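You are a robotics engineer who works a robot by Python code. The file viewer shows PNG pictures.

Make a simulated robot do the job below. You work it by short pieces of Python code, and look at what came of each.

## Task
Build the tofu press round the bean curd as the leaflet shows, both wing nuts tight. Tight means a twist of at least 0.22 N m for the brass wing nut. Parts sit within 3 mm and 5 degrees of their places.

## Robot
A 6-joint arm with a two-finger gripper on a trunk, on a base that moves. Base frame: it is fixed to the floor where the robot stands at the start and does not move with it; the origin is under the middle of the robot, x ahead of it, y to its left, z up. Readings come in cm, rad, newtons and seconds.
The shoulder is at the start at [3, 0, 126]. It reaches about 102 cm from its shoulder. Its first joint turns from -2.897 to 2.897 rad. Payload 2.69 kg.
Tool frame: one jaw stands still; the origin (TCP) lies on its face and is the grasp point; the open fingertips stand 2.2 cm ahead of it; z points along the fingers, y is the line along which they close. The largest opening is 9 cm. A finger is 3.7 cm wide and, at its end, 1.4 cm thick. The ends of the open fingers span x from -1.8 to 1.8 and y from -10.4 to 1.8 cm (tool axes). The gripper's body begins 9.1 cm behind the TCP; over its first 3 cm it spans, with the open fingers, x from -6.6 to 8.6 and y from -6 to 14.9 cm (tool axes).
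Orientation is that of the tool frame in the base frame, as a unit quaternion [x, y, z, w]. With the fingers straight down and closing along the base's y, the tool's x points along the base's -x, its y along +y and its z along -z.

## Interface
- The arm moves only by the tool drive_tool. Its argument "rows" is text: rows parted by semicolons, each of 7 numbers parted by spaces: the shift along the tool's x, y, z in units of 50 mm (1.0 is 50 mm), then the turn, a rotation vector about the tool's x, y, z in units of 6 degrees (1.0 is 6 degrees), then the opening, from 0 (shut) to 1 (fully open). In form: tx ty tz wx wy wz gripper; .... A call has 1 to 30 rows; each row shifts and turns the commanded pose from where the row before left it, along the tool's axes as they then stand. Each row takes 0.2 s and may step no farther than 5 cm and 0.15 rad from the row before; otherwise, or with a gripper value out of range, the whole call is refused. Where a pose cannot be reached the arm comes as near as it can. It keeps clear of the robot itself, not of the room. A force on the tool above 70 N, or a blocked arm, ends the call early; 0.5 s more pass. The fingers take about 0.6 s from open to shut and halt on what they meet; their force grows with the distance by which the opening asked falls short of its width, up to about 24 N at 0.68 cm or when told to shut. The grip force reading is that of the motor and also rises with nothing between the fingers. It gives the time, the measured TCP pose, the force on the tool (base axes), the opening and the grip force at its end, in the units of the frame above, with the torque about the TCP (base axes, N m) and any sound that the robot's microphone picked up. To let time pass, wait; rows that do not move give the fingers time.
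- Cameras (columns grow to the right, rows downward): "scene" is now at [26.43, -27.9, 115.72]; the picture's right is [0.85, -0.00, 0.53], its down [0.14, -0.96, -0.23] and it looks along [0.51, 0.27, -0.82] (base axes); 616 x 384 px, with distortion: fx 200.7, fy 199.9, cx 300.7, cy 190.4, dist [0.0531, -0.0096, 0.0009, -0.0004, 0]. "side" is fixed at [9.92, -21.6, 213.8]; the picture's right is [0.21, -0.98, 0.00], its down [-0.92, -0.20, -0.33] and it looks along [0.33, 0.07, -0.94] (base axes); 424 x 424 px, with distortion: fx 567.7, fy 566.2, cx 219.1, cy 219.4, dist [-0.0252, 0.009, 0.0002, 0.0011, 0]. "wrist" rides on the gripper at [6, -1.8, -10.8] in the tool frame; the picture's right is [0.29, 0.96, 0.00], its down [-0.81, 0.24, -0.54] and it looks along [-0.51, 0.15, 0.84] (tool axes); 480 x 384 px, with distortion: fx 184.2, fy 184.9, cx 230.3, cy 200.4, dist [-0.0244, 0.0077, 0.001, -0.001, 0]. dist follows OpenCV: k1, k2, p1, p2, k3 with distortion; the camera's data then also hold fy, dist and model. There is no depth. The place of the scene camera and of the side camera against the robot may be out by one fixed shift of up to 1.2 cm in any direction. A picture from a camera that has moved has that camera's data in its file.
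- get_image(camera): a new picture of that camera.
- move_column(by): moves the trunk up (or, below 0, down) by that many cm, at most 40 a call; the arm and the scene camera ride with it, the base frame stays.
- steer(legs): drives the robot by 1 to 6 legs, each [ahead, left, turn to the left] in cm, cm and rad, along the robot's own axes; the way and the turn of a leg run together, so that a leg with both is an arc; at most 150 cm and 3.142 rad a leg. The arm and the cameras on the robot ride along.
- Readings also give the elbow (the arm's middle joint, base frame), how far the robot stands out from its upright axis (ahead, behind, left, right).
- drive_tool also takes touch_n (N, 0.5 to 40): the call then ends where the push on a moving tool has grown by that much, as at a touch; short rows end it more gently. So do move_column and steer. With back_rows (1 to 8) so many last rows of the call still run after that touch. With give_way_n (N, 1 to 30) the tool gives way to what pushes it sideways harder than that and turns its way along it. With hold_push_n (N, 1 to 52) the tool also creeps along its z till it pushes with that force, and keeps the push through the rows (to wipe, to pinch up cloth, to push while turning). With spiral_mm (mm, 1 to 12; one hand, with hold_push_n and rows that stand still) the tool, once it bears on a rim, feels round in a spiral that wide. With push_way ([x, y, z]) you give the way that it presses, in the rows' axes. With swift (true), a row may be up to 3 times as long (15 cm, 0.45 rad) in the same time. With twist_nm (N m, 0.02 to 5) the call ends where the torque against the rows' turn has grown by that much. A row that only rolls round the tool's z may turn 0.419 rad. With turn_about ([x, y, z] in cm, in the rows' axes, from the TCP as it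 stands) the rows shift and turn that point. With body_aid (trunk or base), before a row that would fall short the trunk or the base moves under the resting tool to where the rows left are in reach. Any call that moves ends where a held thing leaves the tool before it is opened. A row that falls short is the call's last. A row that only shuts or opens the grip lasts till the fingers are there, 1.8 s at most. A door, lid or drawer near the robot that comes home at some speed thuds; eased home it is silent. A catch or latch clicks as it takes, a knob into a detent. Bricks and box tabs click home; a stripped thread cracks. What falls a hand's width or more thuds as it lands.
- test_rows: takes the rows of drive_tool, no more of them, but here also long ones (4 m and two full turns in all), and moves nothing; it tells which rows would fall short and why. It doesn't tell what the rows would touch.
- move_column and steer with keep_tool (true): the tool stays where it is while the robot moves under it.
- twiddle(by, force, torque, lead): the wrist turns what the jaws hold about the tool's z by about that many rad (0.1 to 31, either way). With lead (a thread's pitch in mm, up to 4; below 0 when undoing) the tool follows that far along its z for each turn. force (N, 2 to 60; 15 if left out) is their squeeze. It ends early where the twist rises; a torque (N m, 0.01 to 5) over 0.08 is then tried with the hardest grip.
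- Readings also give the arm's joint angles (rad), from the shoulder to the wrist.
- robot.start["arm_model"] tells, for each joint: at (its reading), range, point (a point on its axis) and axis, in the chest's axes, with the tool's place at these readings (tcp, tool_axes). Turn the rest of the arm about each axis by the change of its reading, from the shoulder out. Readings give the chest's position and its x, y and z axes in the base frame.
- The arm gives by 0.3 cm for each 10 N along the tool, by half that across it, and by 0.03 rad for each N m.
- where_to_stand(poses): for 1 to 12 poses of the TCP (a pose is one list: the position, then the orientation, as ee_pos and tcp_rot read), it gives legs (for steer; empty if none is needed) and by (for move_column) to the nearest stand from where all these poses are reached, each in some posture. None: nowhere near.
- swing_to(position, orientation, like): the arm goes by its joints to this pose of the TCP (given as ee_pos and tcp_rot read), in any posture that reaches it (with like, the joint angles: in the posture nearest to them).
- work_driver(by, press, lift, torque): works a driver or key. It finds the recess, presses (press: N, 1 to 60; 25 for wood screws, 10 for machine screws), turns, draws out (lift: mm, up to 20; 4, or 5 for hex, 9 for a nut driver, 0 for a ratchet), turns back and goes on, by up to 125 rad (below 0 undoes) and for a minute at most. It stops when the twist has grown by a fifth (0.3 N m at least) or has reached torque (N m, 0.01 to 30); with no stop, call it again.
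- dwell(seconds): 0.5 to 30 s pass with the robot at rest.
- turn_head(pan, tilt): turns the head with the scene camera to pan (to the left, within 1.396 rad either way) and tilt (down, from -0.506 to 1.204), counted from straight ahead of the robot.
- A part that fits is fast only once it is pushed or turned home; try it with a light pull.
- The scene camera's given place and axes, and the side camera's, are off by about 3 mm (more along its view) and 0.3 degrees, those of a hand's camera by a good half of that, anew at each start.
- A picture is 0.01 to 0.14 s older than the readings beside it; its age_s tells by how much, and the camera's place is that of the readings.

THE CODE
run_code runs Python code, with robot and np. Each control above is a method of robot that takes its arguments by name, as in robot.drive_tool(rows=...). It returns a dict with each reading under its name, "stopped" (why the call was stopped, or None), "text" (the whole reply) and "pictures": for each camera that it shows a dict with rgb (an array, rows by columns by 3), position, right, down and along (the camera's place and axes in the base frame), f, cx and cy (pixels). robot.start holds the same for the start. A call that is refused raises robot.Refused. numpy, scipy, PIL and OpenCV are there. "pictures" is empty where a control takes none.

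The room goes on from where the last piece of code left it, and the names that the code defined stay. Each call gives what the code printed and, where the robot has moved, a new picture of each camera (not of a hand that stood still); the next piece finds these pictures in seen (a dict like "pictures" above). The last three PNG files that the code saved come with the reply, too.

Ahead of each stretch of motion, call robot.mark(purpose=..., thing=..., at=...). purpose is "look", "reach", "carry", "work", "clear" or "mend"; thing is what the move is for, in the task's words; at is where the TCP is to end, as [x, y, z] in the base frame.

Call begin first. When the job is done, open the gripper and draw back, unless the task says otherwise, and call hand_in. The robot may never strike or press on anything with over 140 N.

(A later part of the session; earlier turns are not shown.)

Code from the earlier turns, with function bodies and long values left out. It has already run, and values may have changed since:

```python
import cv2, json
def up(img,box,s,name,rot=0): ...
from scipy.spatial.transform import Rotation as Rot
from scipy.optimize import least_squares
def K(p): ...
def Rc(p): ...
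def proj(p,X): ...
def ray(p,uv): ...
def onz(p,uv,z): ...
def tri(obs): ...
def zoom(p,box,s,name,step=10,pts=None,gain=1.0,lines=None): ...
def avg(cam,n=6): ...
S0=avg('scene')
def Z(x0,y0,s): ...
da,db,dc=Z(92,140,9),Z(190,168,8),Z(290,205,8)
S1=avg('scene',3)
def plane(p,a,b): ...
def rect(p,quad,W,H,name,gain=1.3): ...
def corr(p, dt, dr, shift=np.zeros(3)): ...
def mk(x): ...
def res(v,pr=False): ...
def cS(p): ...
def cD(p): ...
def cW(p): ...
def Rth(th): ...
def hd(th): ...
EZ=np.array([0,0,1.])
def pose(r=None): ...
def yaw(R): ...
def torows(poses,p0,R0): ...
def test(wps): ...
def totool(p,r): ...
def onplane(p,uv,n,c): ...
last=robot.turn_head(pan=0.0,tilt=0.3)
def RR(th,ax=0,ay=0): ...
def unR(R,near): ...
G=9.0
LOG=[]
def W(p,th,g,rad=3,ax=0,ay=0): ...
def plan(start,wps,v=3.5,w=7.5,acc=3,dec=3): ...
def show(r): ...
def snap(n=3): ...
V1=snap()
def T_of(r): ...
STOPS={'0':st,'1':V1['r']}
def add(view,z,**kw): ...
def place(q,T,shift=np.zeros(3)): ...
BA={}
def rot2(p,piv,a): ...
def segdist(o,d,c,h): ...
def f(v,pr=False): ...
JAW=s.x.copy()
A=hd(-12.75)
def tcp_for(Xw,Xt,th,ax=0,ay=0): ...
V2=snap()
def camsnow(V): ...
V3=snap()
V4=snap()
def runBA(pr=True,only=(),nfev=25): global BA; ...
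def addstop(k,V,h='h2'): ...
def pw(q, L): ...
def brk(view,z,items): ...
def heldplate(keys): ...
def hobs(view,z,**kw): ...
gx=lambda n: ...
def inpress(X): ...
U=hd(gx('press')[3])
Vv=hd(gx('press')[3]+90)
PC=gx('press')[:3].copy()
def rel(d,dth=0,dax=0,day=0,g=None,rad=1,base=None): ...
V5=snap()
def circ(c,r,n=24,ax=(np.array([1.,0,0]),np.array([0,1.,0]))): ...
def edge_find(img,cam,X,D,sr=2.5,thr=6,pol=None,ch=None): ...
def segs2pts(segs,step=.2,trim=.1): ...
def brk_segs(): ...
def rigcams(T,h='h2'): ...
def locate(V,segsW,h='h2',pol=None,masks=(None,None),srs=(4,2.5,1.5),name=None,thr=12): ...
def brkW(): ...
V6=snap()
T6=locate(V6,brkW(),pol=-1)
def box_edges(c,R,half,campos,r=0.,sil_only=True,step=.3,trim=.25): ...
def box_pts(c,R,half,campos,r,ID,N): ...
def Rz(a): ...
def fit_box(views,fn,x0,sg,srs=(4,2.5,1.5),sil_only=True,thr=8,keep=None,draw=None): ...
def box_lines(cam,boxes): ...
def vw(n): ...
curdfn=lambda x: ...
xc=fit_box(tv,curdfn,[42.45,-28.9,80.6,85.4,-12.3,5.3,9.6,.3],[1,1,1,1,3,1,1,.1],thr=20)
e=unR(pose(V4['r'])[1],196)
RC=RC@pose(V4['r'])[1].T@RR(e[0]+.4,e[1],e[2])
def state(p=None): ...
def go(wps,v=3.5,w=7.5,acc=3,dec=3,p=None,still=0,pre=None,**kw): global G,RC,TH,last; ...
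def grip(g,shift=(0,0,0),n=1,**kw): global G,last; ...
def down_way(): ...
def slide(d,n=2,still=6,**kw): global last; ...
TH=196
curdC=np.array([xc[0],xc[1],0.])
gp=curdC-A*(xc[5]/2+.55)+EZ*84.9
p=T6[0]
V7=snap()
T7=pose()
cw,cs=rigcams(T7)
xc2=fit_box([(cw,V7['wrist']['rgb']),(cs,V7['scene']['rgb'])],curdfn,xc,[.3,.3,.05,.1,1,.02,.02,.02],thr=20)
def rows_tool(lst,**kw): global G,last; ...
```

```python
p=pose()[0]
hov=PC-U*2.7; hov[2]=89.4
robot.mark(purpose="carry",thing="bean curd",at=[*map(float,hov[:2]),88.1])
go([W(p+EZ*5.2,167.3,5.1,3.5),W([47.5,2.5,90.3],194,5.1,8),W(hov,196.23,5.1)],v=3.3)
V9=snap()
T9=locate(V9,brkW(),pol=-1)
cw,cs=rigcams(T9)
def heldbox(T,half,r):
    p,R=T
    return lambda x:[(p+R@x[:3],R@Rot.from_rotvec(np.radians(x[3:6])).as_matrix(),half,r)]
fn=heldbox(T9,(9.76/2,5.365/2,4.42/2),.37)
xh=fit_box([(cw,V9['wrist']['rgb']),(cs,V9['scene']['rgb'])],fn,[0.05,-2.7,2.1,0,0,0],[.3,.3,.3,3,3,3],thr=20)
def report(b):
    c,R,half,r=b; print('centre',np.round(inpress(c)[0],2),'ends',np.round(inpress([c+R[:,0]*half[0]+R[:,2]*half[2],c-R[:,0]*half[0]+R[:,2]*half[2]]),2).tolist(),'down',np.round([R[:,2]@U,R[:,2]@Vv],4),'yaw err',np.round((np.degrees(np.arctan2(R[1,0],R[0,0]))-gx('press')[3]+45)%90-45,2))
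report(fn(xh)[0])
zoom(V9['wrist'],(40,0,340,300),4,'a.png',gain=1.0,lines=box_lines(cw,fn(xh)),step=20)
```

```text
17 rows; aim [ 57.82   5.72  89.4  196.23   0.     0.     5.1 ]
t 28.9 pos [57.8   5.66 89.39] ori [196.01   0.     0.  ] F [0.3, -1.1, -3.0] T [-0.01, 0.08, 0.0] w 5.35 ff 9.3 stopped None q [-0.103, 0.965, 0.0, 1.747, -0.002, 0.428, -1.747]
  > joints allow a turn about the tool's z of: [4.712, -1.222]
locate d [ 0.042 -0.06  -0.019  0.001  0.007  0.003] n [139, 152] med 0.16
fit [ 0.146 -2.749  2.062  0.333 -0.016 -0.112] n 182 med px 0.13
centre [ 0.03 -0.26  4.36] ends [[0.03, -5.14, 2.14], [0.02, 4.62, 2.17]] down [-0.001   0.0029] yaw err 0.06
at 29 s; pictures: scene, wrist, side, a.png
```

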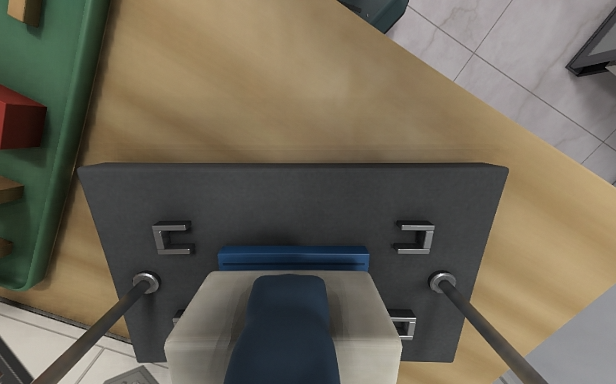

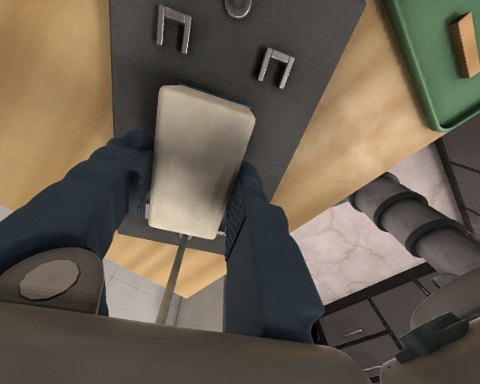

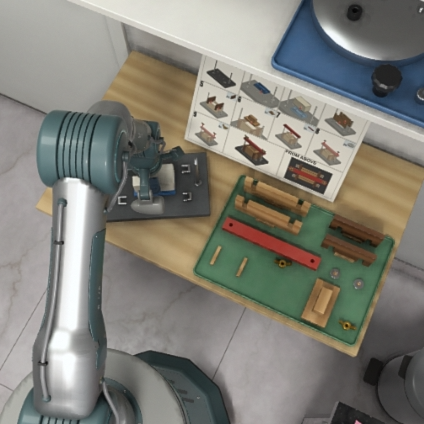

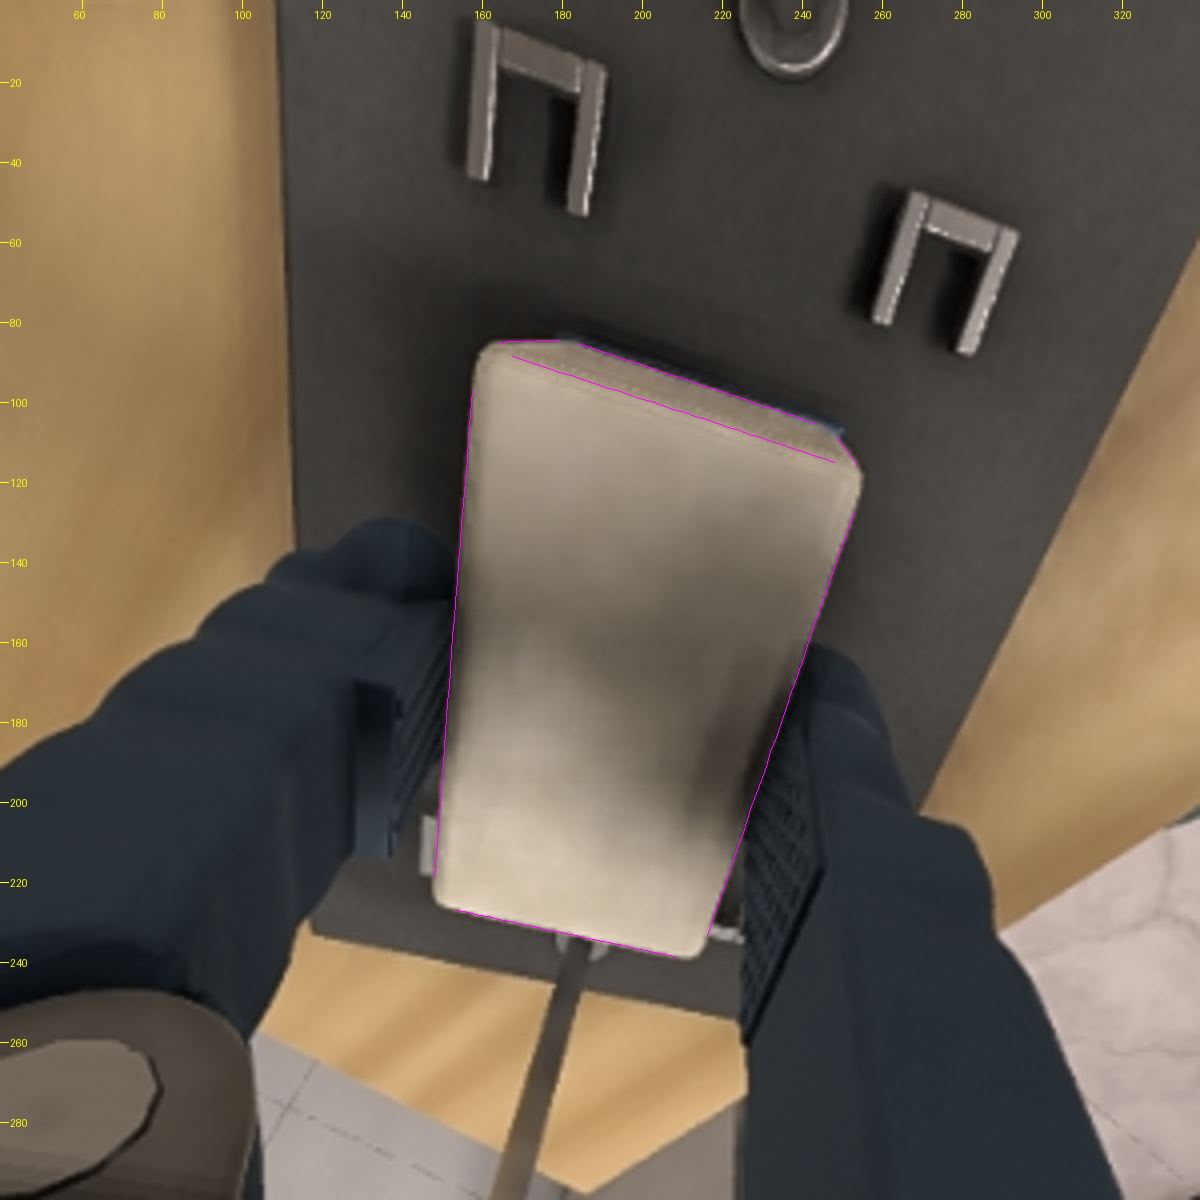

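```python
dl=-U*0.03+Vv*0.27
go([rel(dl-EZ*.5,rad=.2),rel(dl-EZ*1.45)],v=.5,acc=1,dec=2,touch_n=4)
V10=snap()
T10=locate(V10,brkW(),pol=-1)
cw,cs=rigcams(T10); fn=heldbox(T10,(9.76/2,5.365/2,4.42/2),.37)
xh=fit_box([(cw,V10['wrist']['rgb']),(cs,V10['scene']['rgb'])],fn,xh,[.3,.3,.3,3,3,3],thr=20); report(fn(xh)[0])
zoom(BA['C']['s1'] and S1,(85,170,205,290),9,'a.png',gain=1.3)
zoom(S0,(320,180,390,285),10,'b.png',gain=1.3)
```

```text
5 rows; aim [ 57.7    5.91  87.94 196.23   0.     0.     5.1 ]
t 30.5 pos [57.89  6.02 88.13] ori [196.01   0.     0.  ] F [-0.3, 0.8, -1.8] T [-0.02, 0.06, 0.02] w 5.4 ff 9.7 stopped stopped in row 5: the force on the tool changed by as much as was asked; the commanded pose now lies on the row's line, as far along as the tool got q [-0.108, 0.99, 0.0, 1.737, -0.002, 0.414, -1.742]
  > joints allow a turn about the tool's z of: [4.712, -1.222]
  > stopped in row 5: the force on the tool changed by as much as was asked; the commanded pose now lies on the row's line, as far along as the tool got
locate d [-0.047 -0.14   0.065 -0.001  0.006  0.002] n [137, 162] med 0.14
fit [ 0.146 -2.756  2.051  0.559 -0.041 -0.07 ] n 187 med px 0.11
centre [ 0.11 -0.    3.2 ] ends [[0.12, -4.88, 0.99], [0.12, 4.88, 1.0]] down [0.004 0.001] yaw err -0.02
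at 30 s; pictures: scene, wrist, side, a.png, b.png
```

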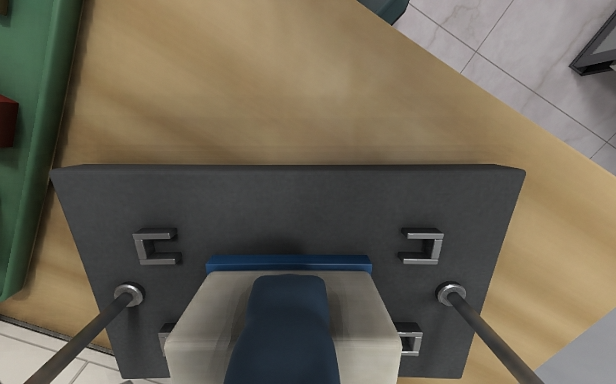

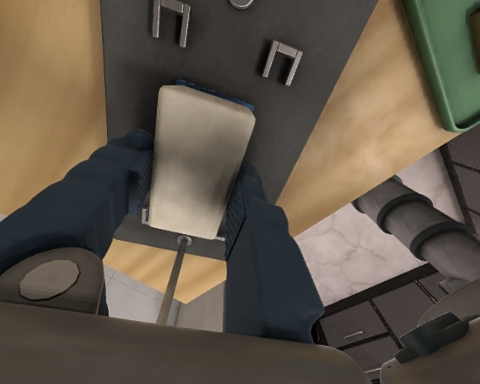

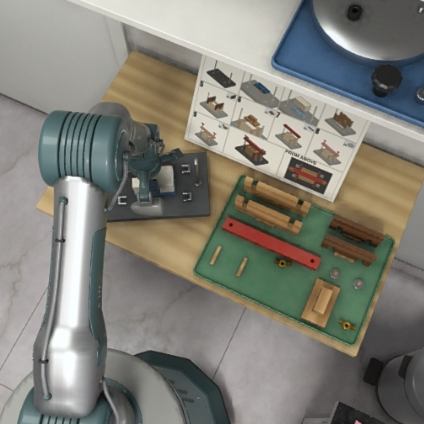

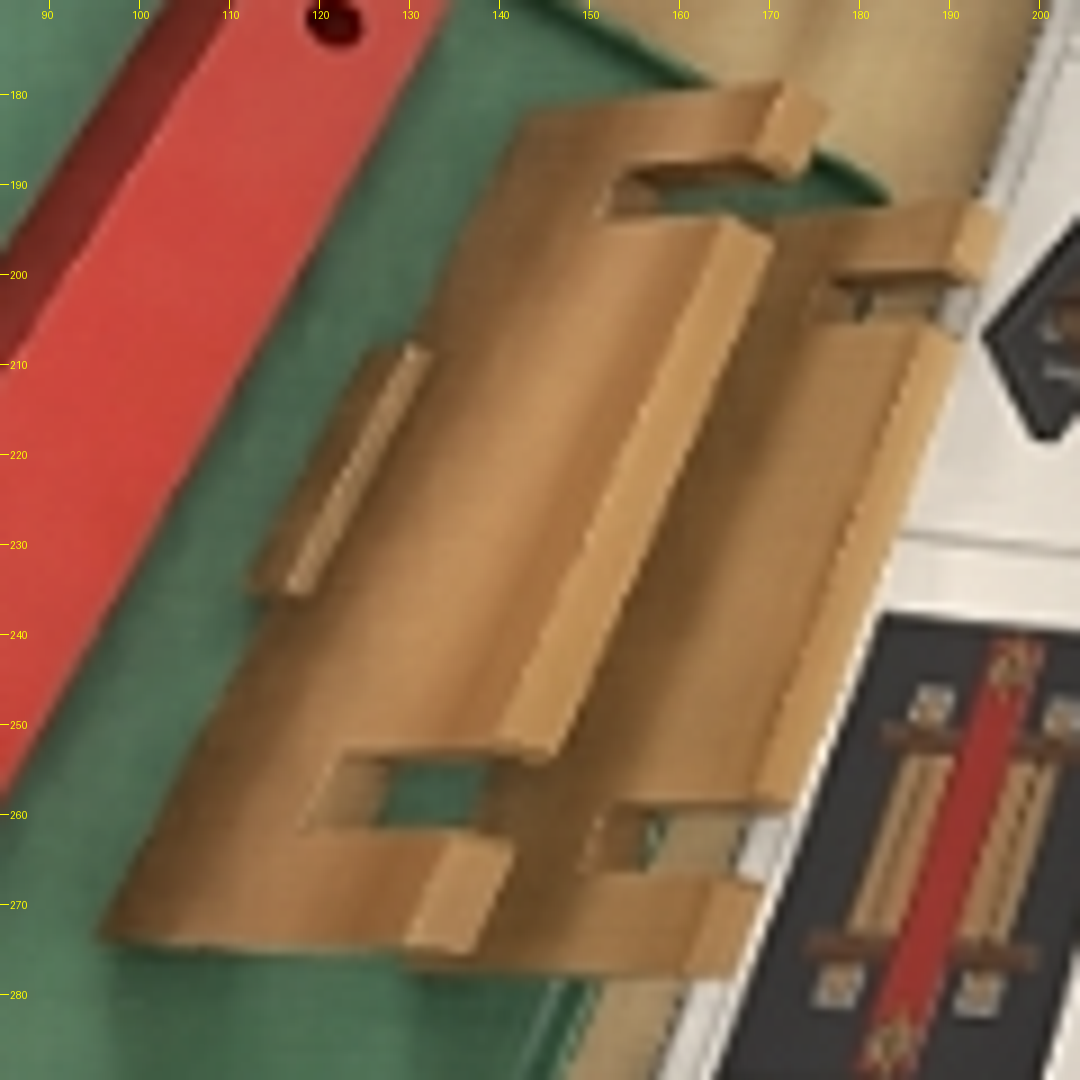

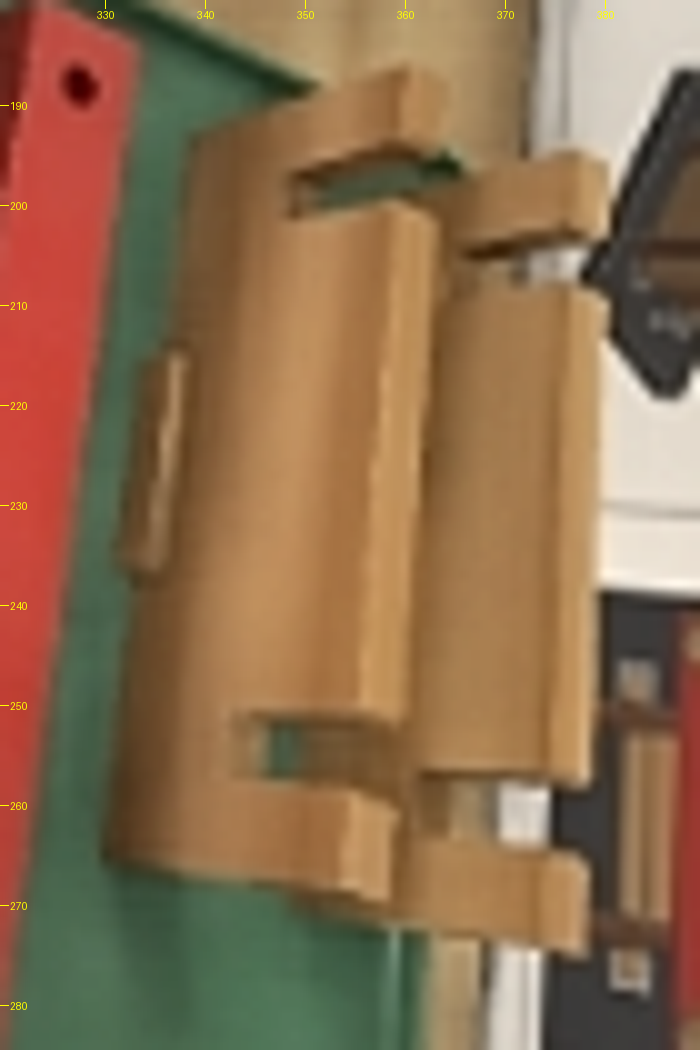

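```python
C=BA['C']
def wallpt(x,w,sa_,sb_,k,h):
    # x: cx0,cy0,cx1,cy1,yaw,t,L,H,s1,s2,hs
    c=np.r_[x[2*w:2*w+2],80.6]; b={'e':x[6]/2,'i':x[8],'o':x[9]}[k]; z={'t':x[7],'b':0,'s':x[10]}[h]
    return c+hd(x[4])*sa_*x[5]/2+hd(x[4]+90)*sb_*b+EZ*z
z1=Z(85,170,9);z0=Z(320,180,10)
ob=[('s1',z1,0,-1,1,'e','t',779,79),('s1',z1,0,1,1,'e','t',830,110),('s1',z1,0,-1,1,'o','t',750,160),('s1',z1,0,-1,1,'i','t',720,215),('s1',z1,0,-1,-1,'i','t',497,748),('s1',z1,0,-1,-1,'o','t',440,830),('s1',z1,0,-1,-1,'e','t',403,945),('s1',z1,0,1,-1,'e','t',470,953),('s1',z1,0,-1,-1,'e','b',95,938),('s1',z1,0,-1,1,'e','b',522,120),('s1',z1,0,-1,-1,'i','s',335,750),('s1',z1,0,-1,-1,'o','s',300,830),
('s1',z1,1,-1,1,'e','t',968,198),('s1',z1,1,-1,1,'i','t',920,322),('s1',z1,1,-1,-1,'i','t',757,803),('s1',z1,1,-1,-1,'o','t',710,875),('s1',z1,1,-1,-1,'e','t',684,973),('s1',z1,1,1,-1,'e','t',733,977),
('s',z0,0,-1,1,'e','t',407,65),('s',z0,0,1,1,'e','t',447,85),('s',z0,0,-1,1,'i','t',393,200),('s',z0,0,-1,-1,'i','t',358,715),('s',z0,0,-1,-1,'e','t',335,890),('s',z0,0,1,-1,'e','t',388,905),('s',z0,0,-1,-1,'e','b',105,860),('s',z0,1,-1,1,'e','t',575,150),('s',z0,1,-1,-1,'i','t',550,773),('s',z0,1,1,-1,'e','t',587,957),
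('d',db,0,1,1,'e','t',381,213),('d',db,0,1,-1,'e','t',903,437),('d',db,0,-1,-1,'e','b',856,540),('d',db,1,1,1,'e','t',451,64),('d',db,1,1,-1,'e','t',968,287),
('s2',Z(370,0,5),0,-1,-1,'e','b',845,548),('s2',Z(370,0,5),0,-1,-1,'e','t',1192,524),('s2',Z(370,0,5),1,-1,-1,'e','b',1025,590),('1w',Z(0,100,7),0,-1,1,'e','t',165,475)]
f=lambda x:np.concatenate([proj(C[o[0]],wallpt(x,*o[2:7]))[0]-o[1](*o[7:]) for o in ob])
s=least_squares(f,[58,-24,64,-25,-12.7,1.2,16.9,7,5.3,6.6,3.5],loss='soft_l1',f_scale=.5); XW=s.x; print(np.round(XW,2),np.round(np.abs(s.fun).max(),1),np.round(np.median(np.abs(s.fun)),2))
for nm,o in dict(BL=[('d',(184.5,139)),('s1',(211.5,145))],BR=[('d',(333,202)),('s1',(152,307.5)),('s',(367.5,299))],TL=[('s',(520,129)),('s1',(307,164))],TR=[('s',(582,352)),('s1',(298.5,312.5))]).items():
    print(nm,tri([(C[c],np.array(uv)) for c,uv in o]))
```

```text
[ 58.16 -22.74  63.42 -23.91 -12.48   1.16  16.88   6.89   5.27   6.64   3.37] 1.8 0.19
BL (array([75.44449396,  2.29997012, 81.15399301]), array([ 0.4, -0.2, -0.2, -0.4]))
BR (array([ 66.57482805, -38.28711961,  80.58731397]), array([-0.2, -0.4, -0.6, -0. ,  0.6, -0. ]))
TL (array([ 88.31723786,  -1.68085995, 107.10760732]), array([-0. , -0.3, -0.1,  0.4]))
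TR (array([ 80.15266244, -41.2144569 , 106.82673067]), array([-0.,  0., -0., -0.]))
at 30 s; pictures: none, as the robot has not moved
```

```python
gp=np.r_[XW[0:2],87.85]-A*1.1
robot.mark(purpose="clear",thing="bean curd",at=[57.5,5.8,91.5])
grip(6.4)
robot.mark(purpose="reach",thing="first long wall",at=[float(x) for x in gp])
p=T10[0]
go([W(p-U*.35+EZ*4.3,196.2,6.4,1.5),W([52.5,-2,93],186,2.4,6),W(gp+EZ*4.8,167.3,2.4,3),W(gp,167.3,2.4)],p=p,v=3.3)
V11=snap()
T11=pose(); cw,cs=rigcams(T11)
def wallsegs(t,L,H,s1,s2,hs):
    """local frame: x along, y across, z up from the bottom; outline on both faces plus cross edges"""
    o=[(-L/2,0),(-L/2,H),(-s2,H),(-s2,hs),(-s1,hs),(-s1,H),(s1,H),(s1,hs),(s2,hs),(s2,H),(L/2,H),(L/2,0)]
    return o
def prism_edges(o,t,campos_l):
    """visible edges of an outline (x,z; clockwise seen from -y) extruded by t"""
    o=np.array(o,float); n=len(o); S=[]; vis=[]
    for i in range(n):
        a,b=o[i],o[(i+1)%n]; nn=np.array([-(b-a)[1],(b-a)[0]]); vis.append(nn@(campos_l[[0,2]]-a)>0)
    for i in range(n):
        for sy in(-1,1):
            if vis[i] or sy*campos_l[1]>t/2: S.append(((i,sy),((i+1)%n,sy)))
        if vis[i] or vis[i-1]: S.append(((i,-1),(i,1)))
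    return S
def prism_pts(o,t,S,N):
    o=np.array(o,float);X=[];D=[]
    for ((i,a),(j,b)),n in zip(S,N):
        P0=np.array([o[i,0],a*t/2,o[i,1]]);P1=np.array([o[j,0],b*t/2,o[j,1]])
        X.append(P0+np.linspace(0,1,n+2)[1:-1,None]*(P1-P0)); D.append(np.tile((P1-P0)/np.linalg.norm(P1-P0),(n,1)))
    return np.vstack(X),np.vstack(D)
def fingermask(img):
    I=cv2.GaussianBlur(img,(0,0),1).astype(float); m=(I[...,2]>I[...,0]*1.25+2)
    return cv2.dilate(m.astype(np.uint8),np.ones((7,7),np.uint8))>0
def fit_prism(views,fn,x0,sg,srs=(4,2.5,1.5),thr=5,keep=None):
    """fn(x)->list of (origin,R,outline,t)"""
    x0=np.array(x0,float); x=x0.copy(); masks=[fingermask(im) for _,im in views]
    for sr in srs:
        F=[]
        for vi,(cam,img) in enumerate(views):
            for bi,(c,R,o,t) in enumerate(fn(x)):
                S=prism_edges(o,t,R.T@(cam['position']-c))
                N=[max(2,int(np.hypot(np.linalg.norm(np.array(o[i])-o[j]),t*(a!=b))/.25)) for (i,a),(j,b) in S]
                X,D=prism_pts(o,t,S,N); XX=c+X@R.T; q,n,ok=edge_find(img,cam,XX,D@R.T,sr,thr)
                qi=np.clip(np.nan_to_num(q).round().astype(int),0,[img.shape[1]-1,img.shape[0]-1]); ok&=~masks[vi][qi[:,1],qi[:,0]]
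                if keep is not None: ok&=keep(vi,bi,X)
                if ok.any(): F.append((vi,bi,S,N,q[ok],n[ok],ok))
        def f(x):
            Bx=fn(x); r=[(x-x0)/np.array(sg)]
            for vi,bi,S,N,q,n,ok in F:
                c,R,o,t=Bx[bi]; r.append(((proj(views[vi][0],c+prism_pts(o,t,S,N)[0][ok]@R.T)-q)*n).sum(1)/.5)
            return np.concatenate(r)
        s=least_squares(f,x,loss='cauchy'); x=s.x
    print('fit',np.round(x,3),'n',len(s.fun),'med px',np.round(np.median(np.abs(s.fun))*.5,2)); return x
def prism_lines(cam,Ps):
    L=[]
    for c,R,o,t in Ps:
        for e in prism_edges(o,t,R.T@(cam['position']-c)):
            X=c+prism_pts(o,t,[e],[40])[0]@R.T; Y=(X-cam['position'])@Rc(cam).T
            ok=(Y[:,2]>1)&(np.hypot(Y[:,0],Y[:,1])<2*Y[:,2])
            if ok.sum()>1: L.append(proj(cam,X[ok]))
    return L
wfn=lambda x:[(np.r_[x[2*i:2*i+2],x[11]],Rz(x[4]+90),wallsegs(*x[5:11]),x[5]) for i in(0,1)]
XW2=fit_prism([(cw,V11['wrist']['rgb']),(cs,V11['scene']['rgb'])],wfn,np.r_[XW,80.6],[.3,.3,.3,.3,1,.1,.2,.2,.1,.1,.2,.15])
print('wall top centre in tool',np.round(T11[1].T@(np.r_[XW2[:2],XW2[11]+XW2[7]]-T11[0]),2))
def jaw_lines(gap):
    yc=-(gap+JAW[5]); Rj=np.linalg.norm(JAW[3:5]-JAW[:2]); zc=JAW[1]+np.sqrt(Rj**2-(yc-JAW[0])**2); M=BA['M']['wrist']; L=[]
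    for x in(JAW[6],-JAW[6]):
        c=np.array([x,yc,zc]); d=c-M['position']; d/=np.linalg.norm(d); e1=np.cross(d,[1,0,0]); e1/=np.linalg.norm(e1)
        L.append(proj(M,circ(c,JAW[5],32,(e1,np.cross(d,e1)))))
    print('jaw centre',yc,zc); return L
zoom(V11['wrist'],(40,0,340,300),4,'a.png',gain=1.4,lines=prism_lines(cw,wfn(XW2))+jaw_lines(last['grip_width']),step=20)
zoom(V11['scene'],(0,200,616,384),2.4,'b.png',gain=1.4,lines=prism_lines(cs,wfn(XW2)),step=20)
```

```text
t 31.1 pos [57.69  5.92 88.25] ori [196.01  -0.16  -0.02] F [-0.3, -0.1, -0.2] T [-0.02, -0.03, 0.0] w 6.38 ff 0.1 stopped None q [-0.108, 0.99, 0.0, 1.738, -0.002, 0.414, -1.742]
  > mean force: [0.26, 0.11, -0.58]
  > joints allow a turn about the tool's z of: [4.712, -1.222]
14 rows; aim [ 57.09 -22.5   87.85 167.3    0.     0.     2.4 ]
t 34.8 pos [ 56.98 -22.55  87.92] ori [167.18   0.09   0.07] F [0.5, -0.1, -0.2] T [-0.01, 0.06, -0.01] w 2.36 ff 0.0 stopped None q [0.394, 1.038, 0.0, 1.614, 0.002, 0.483, -1.744]
  > joints allow a turn about the tool's z of: [4.712, -1.222]
fit [ 58.173 -22.785  63.419 -23.971 -12.753   1.194  16.898   6.884   5.327   6.63    3.465  80.679] n 854 med px 0.24
wall top centre in tool [-0.04 -1.22  0.36]
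jaw centre -3.400598879920792 0.8307220336860954
at 35 s; pictures: scene, wrist, side, a.png, b.png
```

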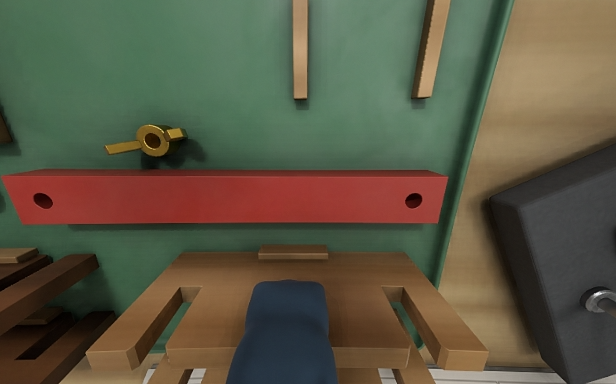

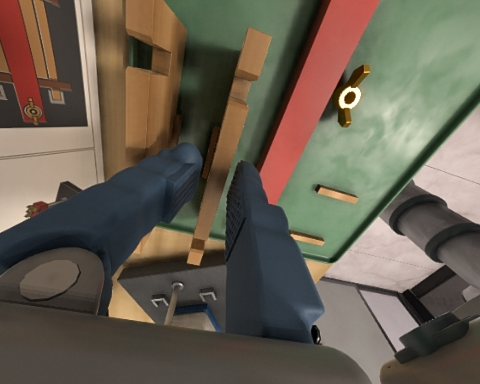

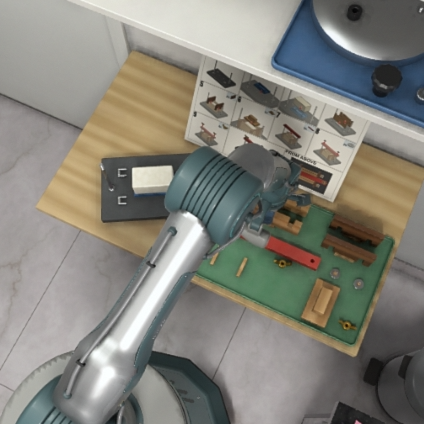

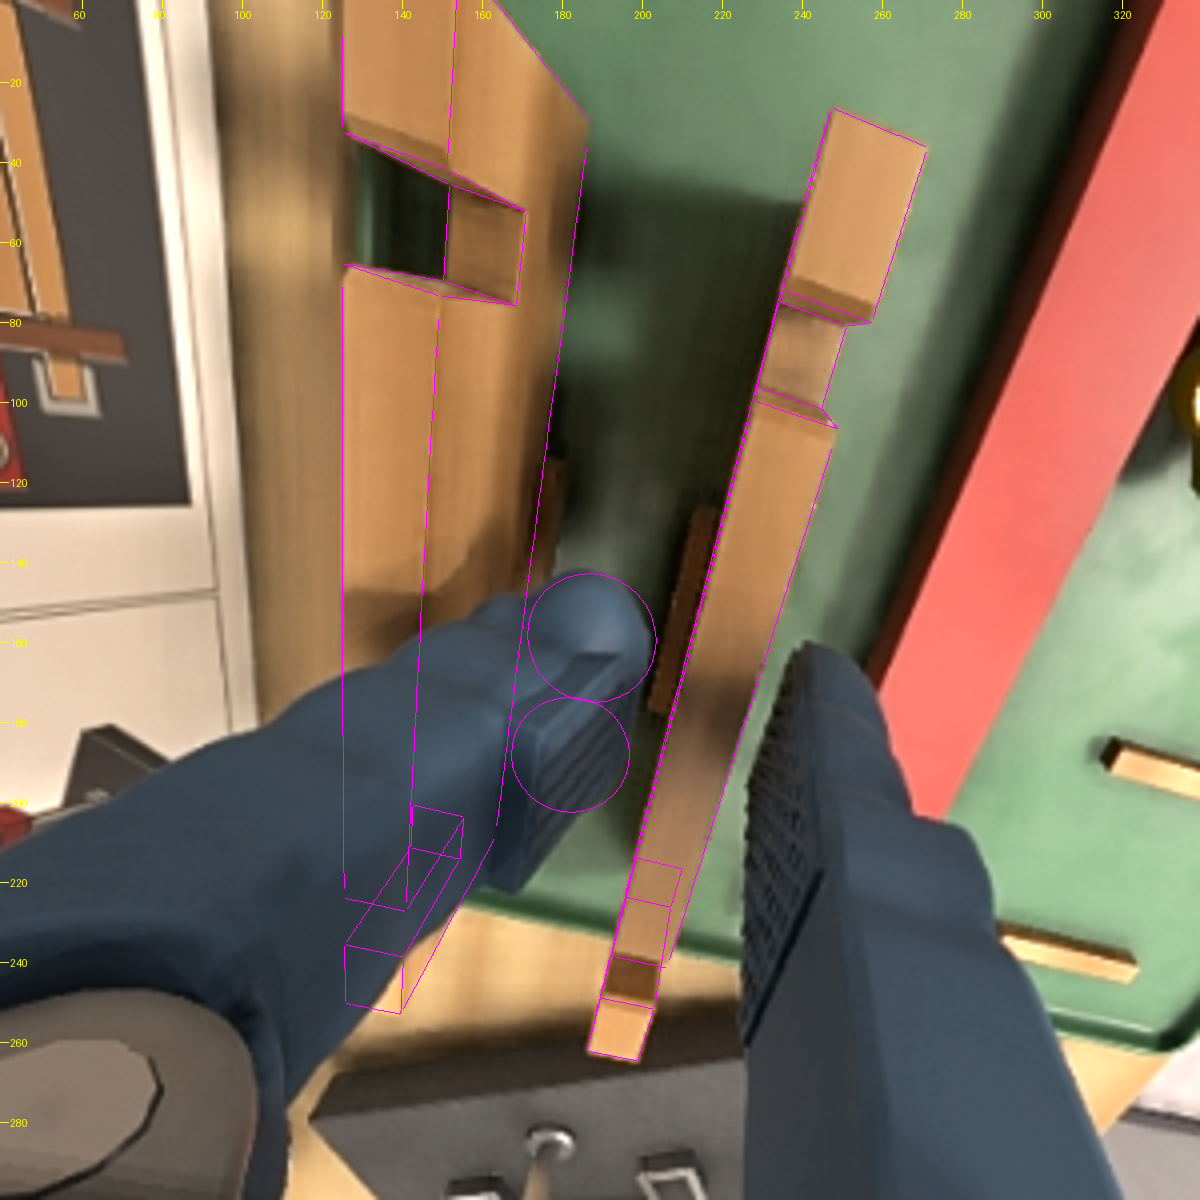

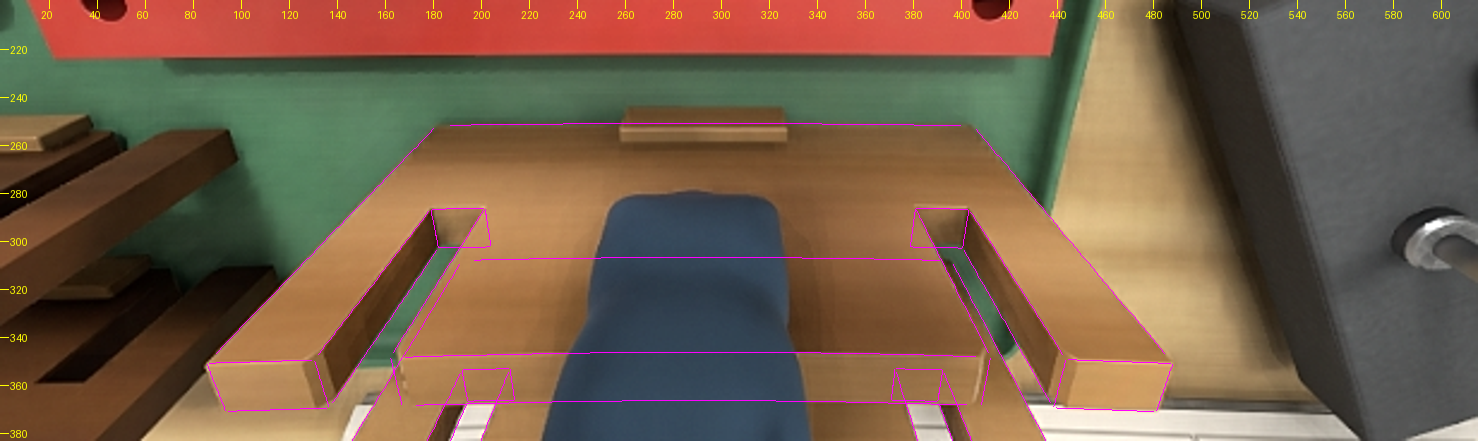

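```python
rows_tool([((0,-.35,.08),2.0),((0,-.24,.04),1.6),((0,0,0),0)])
V12=snap()
T12=pose(); cw,cs=rigcams(T12)
WD=XW2[5:11].copy()
RW=np.diag([1.,-1,-1])   # part frame (x along, z up) in tool axes
def heldprism(T,o,t):
    p,R=T
    return lambda x:[(p+R@x[:3]+R@Rot.from_rotvec(np.radians(x[3:6])).as_matrix()@np.array([0,0,max(z for _,z in o)]),R@Rot.from_rotvec(np.radians(x[3:6])).as_matrix()@RW,o,t)]
fn=heldprism(T12,wallsegs(*WD),WD[0])
xh=fit_prism([(cw,V12['wrist']['rgb']),(cs,V12['scene']['rgb'])],fn,[0,-.6,.25,0,0,0],[.3,.3,.3,3,3,3])
zoom(V12['wrist'],(100,0,340,300),4,'a.png',gain=1.4,lines=prism_lines(cw,fn(xh))+jaw_lines(last['grip_width']),step=20)
```

```text
t 36.0 pos [ 57.66 -22.59  87.82] ori [167.25  -0.09  -0.07] F [-1.5, 0.8, -0.1] T [0.03, 0.08, -0.02] w 1.12 ff 24.0 stopped None q [0.393, 1.051, 0.0, 1.585, 0.003, 0.506, -1.744]
  > joints allow a turn about the tool's z of: [4.712, -1.222]
fit [ 0.033 -0.614  0.227  0.997  0.044 -0.067] n 588 med px 0.25
jaw centre -2.1605988799207916 0.5774127444998491
at 36 s; pictures: scene, wrist, side, a.png
```

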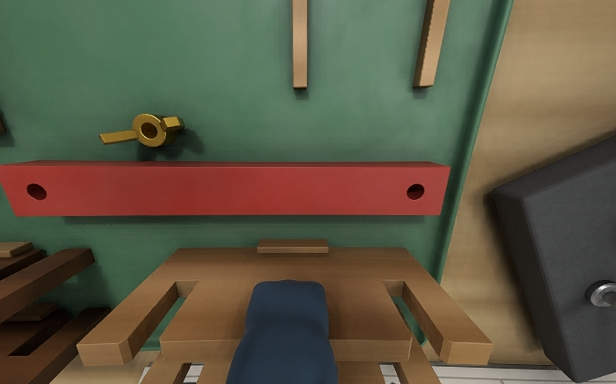

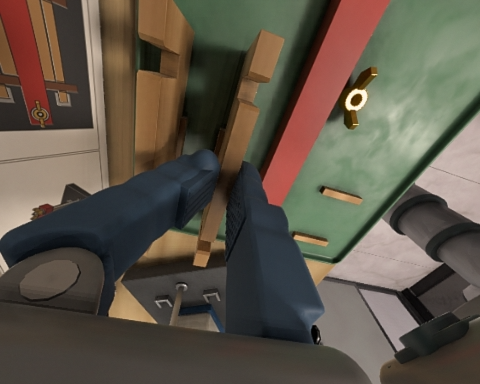

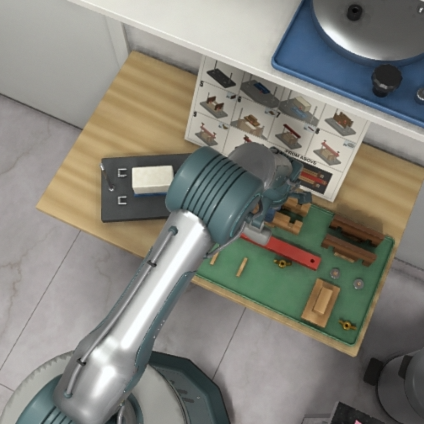

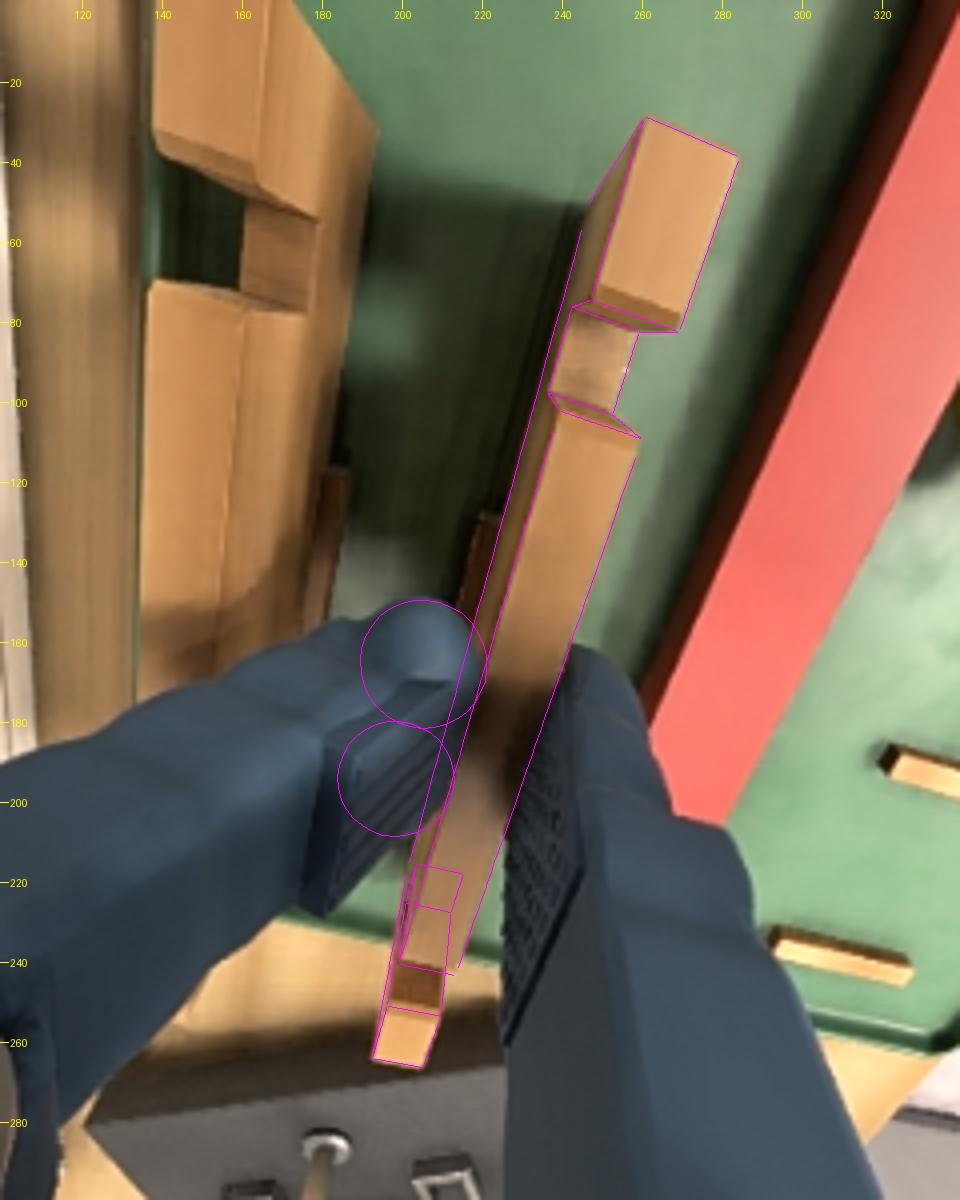

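```python
p=pose()[0]
UB=(gx('brk')[1]+gx('brk')[2])/2
hov=PC-U*(UB+.61); hov[2]=91.35
robot.mark(purpose="carry",thing="first long wall",at=[*map(float,hov[:2]),90.05])
go([W(p+EZ*4.4,167.3,0,2.2),W([51.0,2.5,92.4],194,0,7,ax=-1),W(hov,196.25,0,ax=-1)],v=3.2)
V13=snap()
T13=locate(V13,brkW(),pol=-1)
cw,cs=rigcams(T13)
fn=heldprism(T13,wallsegs(*WD),WD[0])
xh=fit_prism([(cw,V13['wrist']['rgb']),(cs,V13['scene']['rgb'])],fn,xh,[.3,.3,.3,3,3,3])
def reportp(b):
    c,R,o,t=b; Lh=max(x for x,_ in o); H=max(z for _,z in o)
    e=inpress([c+R[:,0]*Lh,c-R[:,0]*Lh]); top=inpress(c+R[:,2]*H)[0]
    print('bottom ends',np.round(e,2).tolist(),'mid',np.round(e.mean(0),2),'top',np.round(top,2),'yaw err',np.round((np.degrees(np.arctan2(R[1,0],R[0,0]))-gx('press')[3]+45)%90-45,2)); return e,top
reportp(fn(xh)[0])
def seglines(cam,S): return [proj(cam,np.linspace(a,b,8)) for a,b in S if min((np.array([a,b])-cam['position'])@cam['along'])>1]
zoom(V13['wrist'],(100,0,340,300),4,'a.png',gain=1.4,lines=prism_lines(cw,fn(xh))+seglines(cw,brkW()),step=20)
zoom(V13['scene'],(60,170,520,384),3,'b.png',gain=1.4,lines=prism_lines(cs,fn(xh))+seglines(cs,brkW()),step=20)
```

```text
14 rows; aim [ 56.19   5.25  91.35 196.25  -1.     0.     0.  ]
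t 39.8 pos [56.35  5.24 91.27] ori [196.1   -0.94  -0.3 ] F [0.2, 0.8, 0.0] T [-0.02, 0.06, 0.0] w 1.08 ff 24.3 stopped None q [-0.099, 0.909, 0.0, 1.808, 0.0, 0.438, -1.754]
  > joints allow a turn about the tool's z of: [4.712, -1.222]
locate d [-0.224 -0.011 -0.014 -0.003  0.001  0.   ] n [92, 48] med 0.14
fit [ 0.033 -0.623  0.228  1.054  0.058 -0.039] n 562 med px 0.25
bottom ends [[-3.85, -8.47, 1.2], [-3.83, 8.43, 1.22]] mid [-3.84 -0.02  1.21] top [-3.84 -0.03  8.09] yaw err -0.08
at 40 s; pictures: scene, wrist, side, a.png, b.png
```

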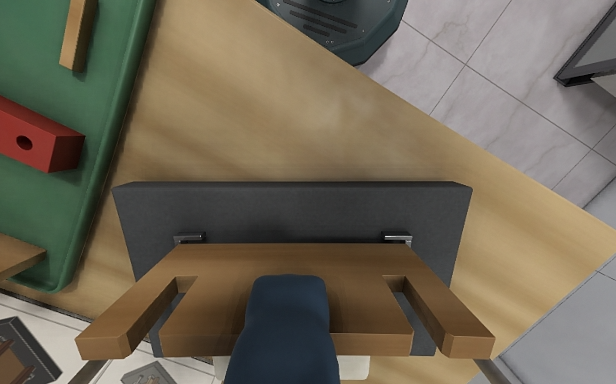

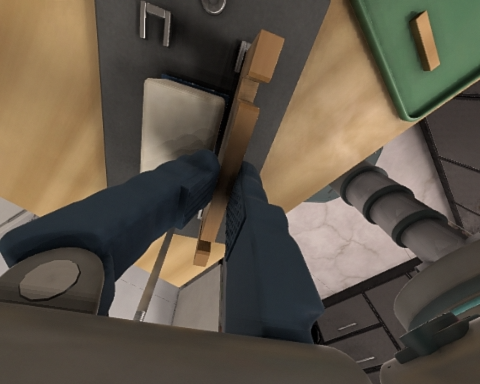

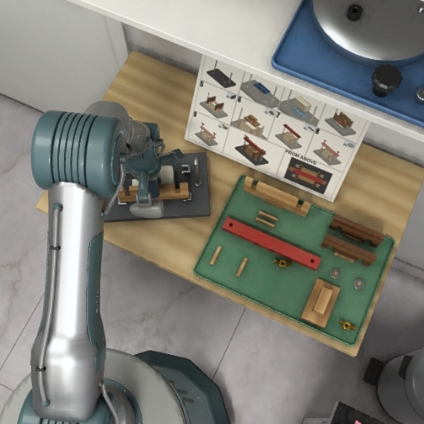

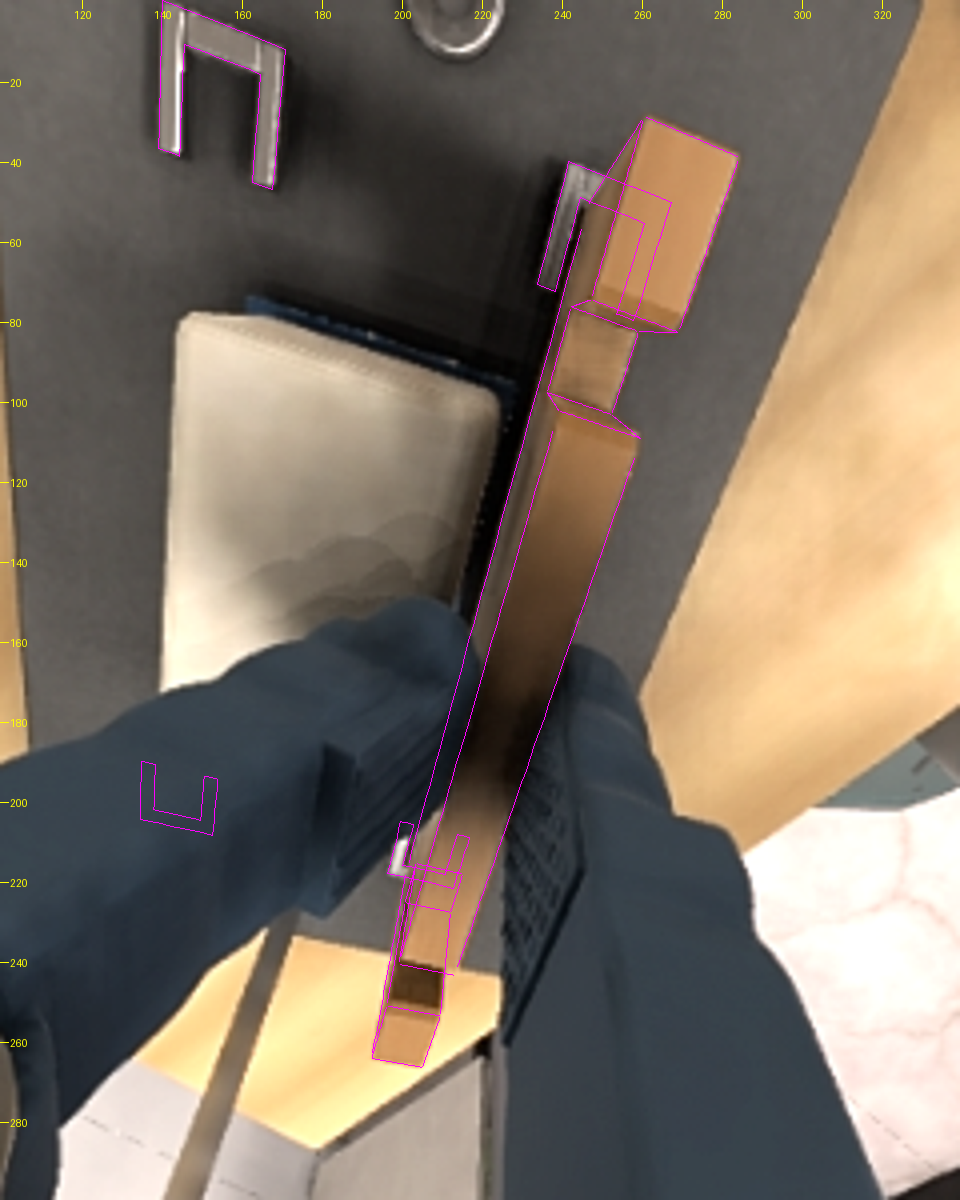

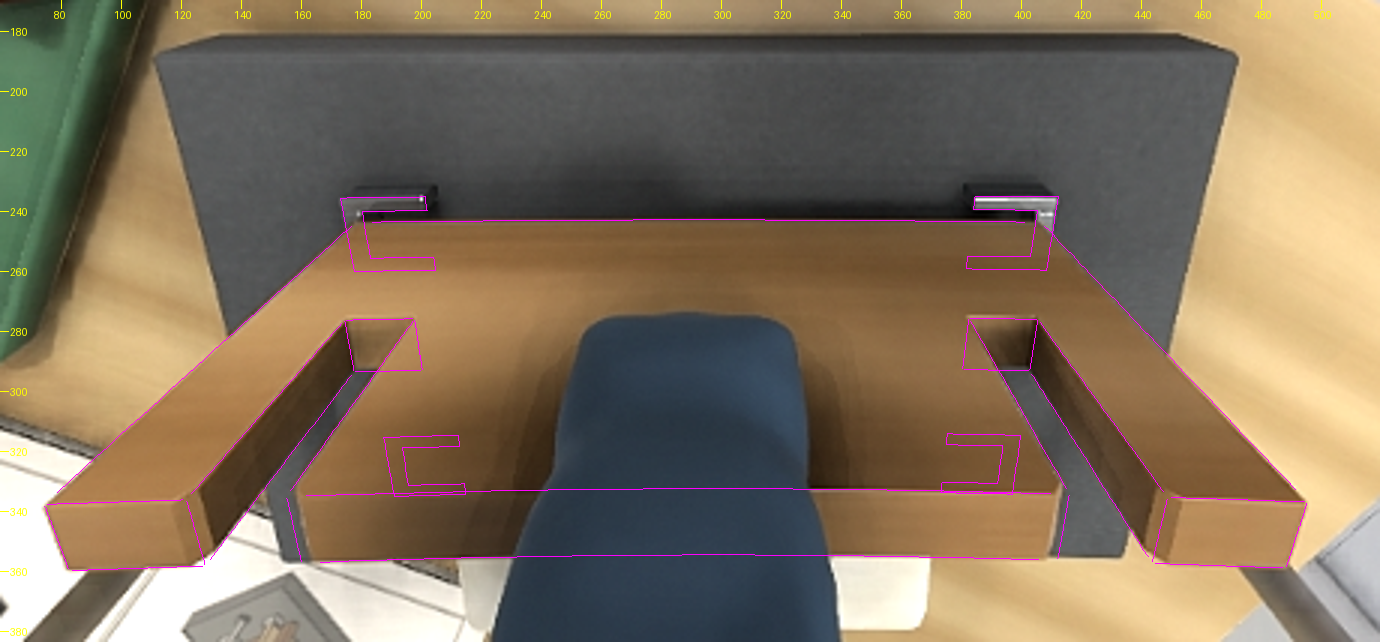

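```python
def check_wall(V,xh,WD=None,o=None,t=None):
    T=locate(V,brkW(),pol=-1); cw,cs=rigcams(T)
    fn=heldprism(T,o,t)
    xh=fit_prism([(cw,V['wrist']['rgb']),(cs,V['scene']['rgb'])],fn,xh,[.3,.3,.3,3,3,3]); e=reportp(fn(xh)[0])
    zoom(V['wrist'],(100,0,340,300),4,'a.png',gain=1.4,lines=prism_lines(cw,fn(xh))+seglines(cw,brkW()),step=20)
    zoom(V['scene'],(60,170,520,384),3,'b.png',gain=1.4,lines=prism_lines(cs,fn(xh))+seglines(cs,brkW()),step=20)
    return T,xh,e
dl=U*0.055+Vv*0.02
go([rel(dl-EZ*.3,.08,rad=.1),rel(dl-EZ*1.4,.08)],v=.45,acc=1,dec=2,touch_n=4)
V14=snap()
T14,xh,e=check_wall(V14,xh,o=wallsegs(*WD),t=WD[0])
```

```text
5 rows; aim [ 56.4    5.27  89.87 196.33  -1.    -0.     0.  ]
t 41.5 pos [56.27  5.39 90.11] ori [196.1   -0.94  -0.3 ] F [0.2, 0.3, -0.9] T [-0.02, 0.02, 0.03] w 1.08 ff 24.0 stopped stopped in row 5: the force on the tool changed by as much as was asked; the commanded pose now lies on the row's line, as far along as the tool got q [-0.099, 0.934, 0.0, 1.798, 0.0, 0.424, -1.752]
  > joints allow a turn about the tool's z of: [4.712, -1.222]
  > stopped in row 5: the force on the tool changed by as much as was asked; the commanded pose now lies on the row's line, as far along as the tool got
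locate d [-0.102 -0.184 -0.004 -0.001 -0.001 -0.   ] n [86, 40] med 0.14
fit [ 0.03  -0.621  0.222  1.081  0.178 -0.023] n 558 med px 0.25
bottom ends [[-3.81, -8.5, 0.06], [-3.77, 8.39, 0.07]] mid [-3.79 -0.05  0.07] top [-3.81 -0.06  6.95] yaw err -0.13
at 41 s; pictures: scene, wrist, side, a.png, b.png
```

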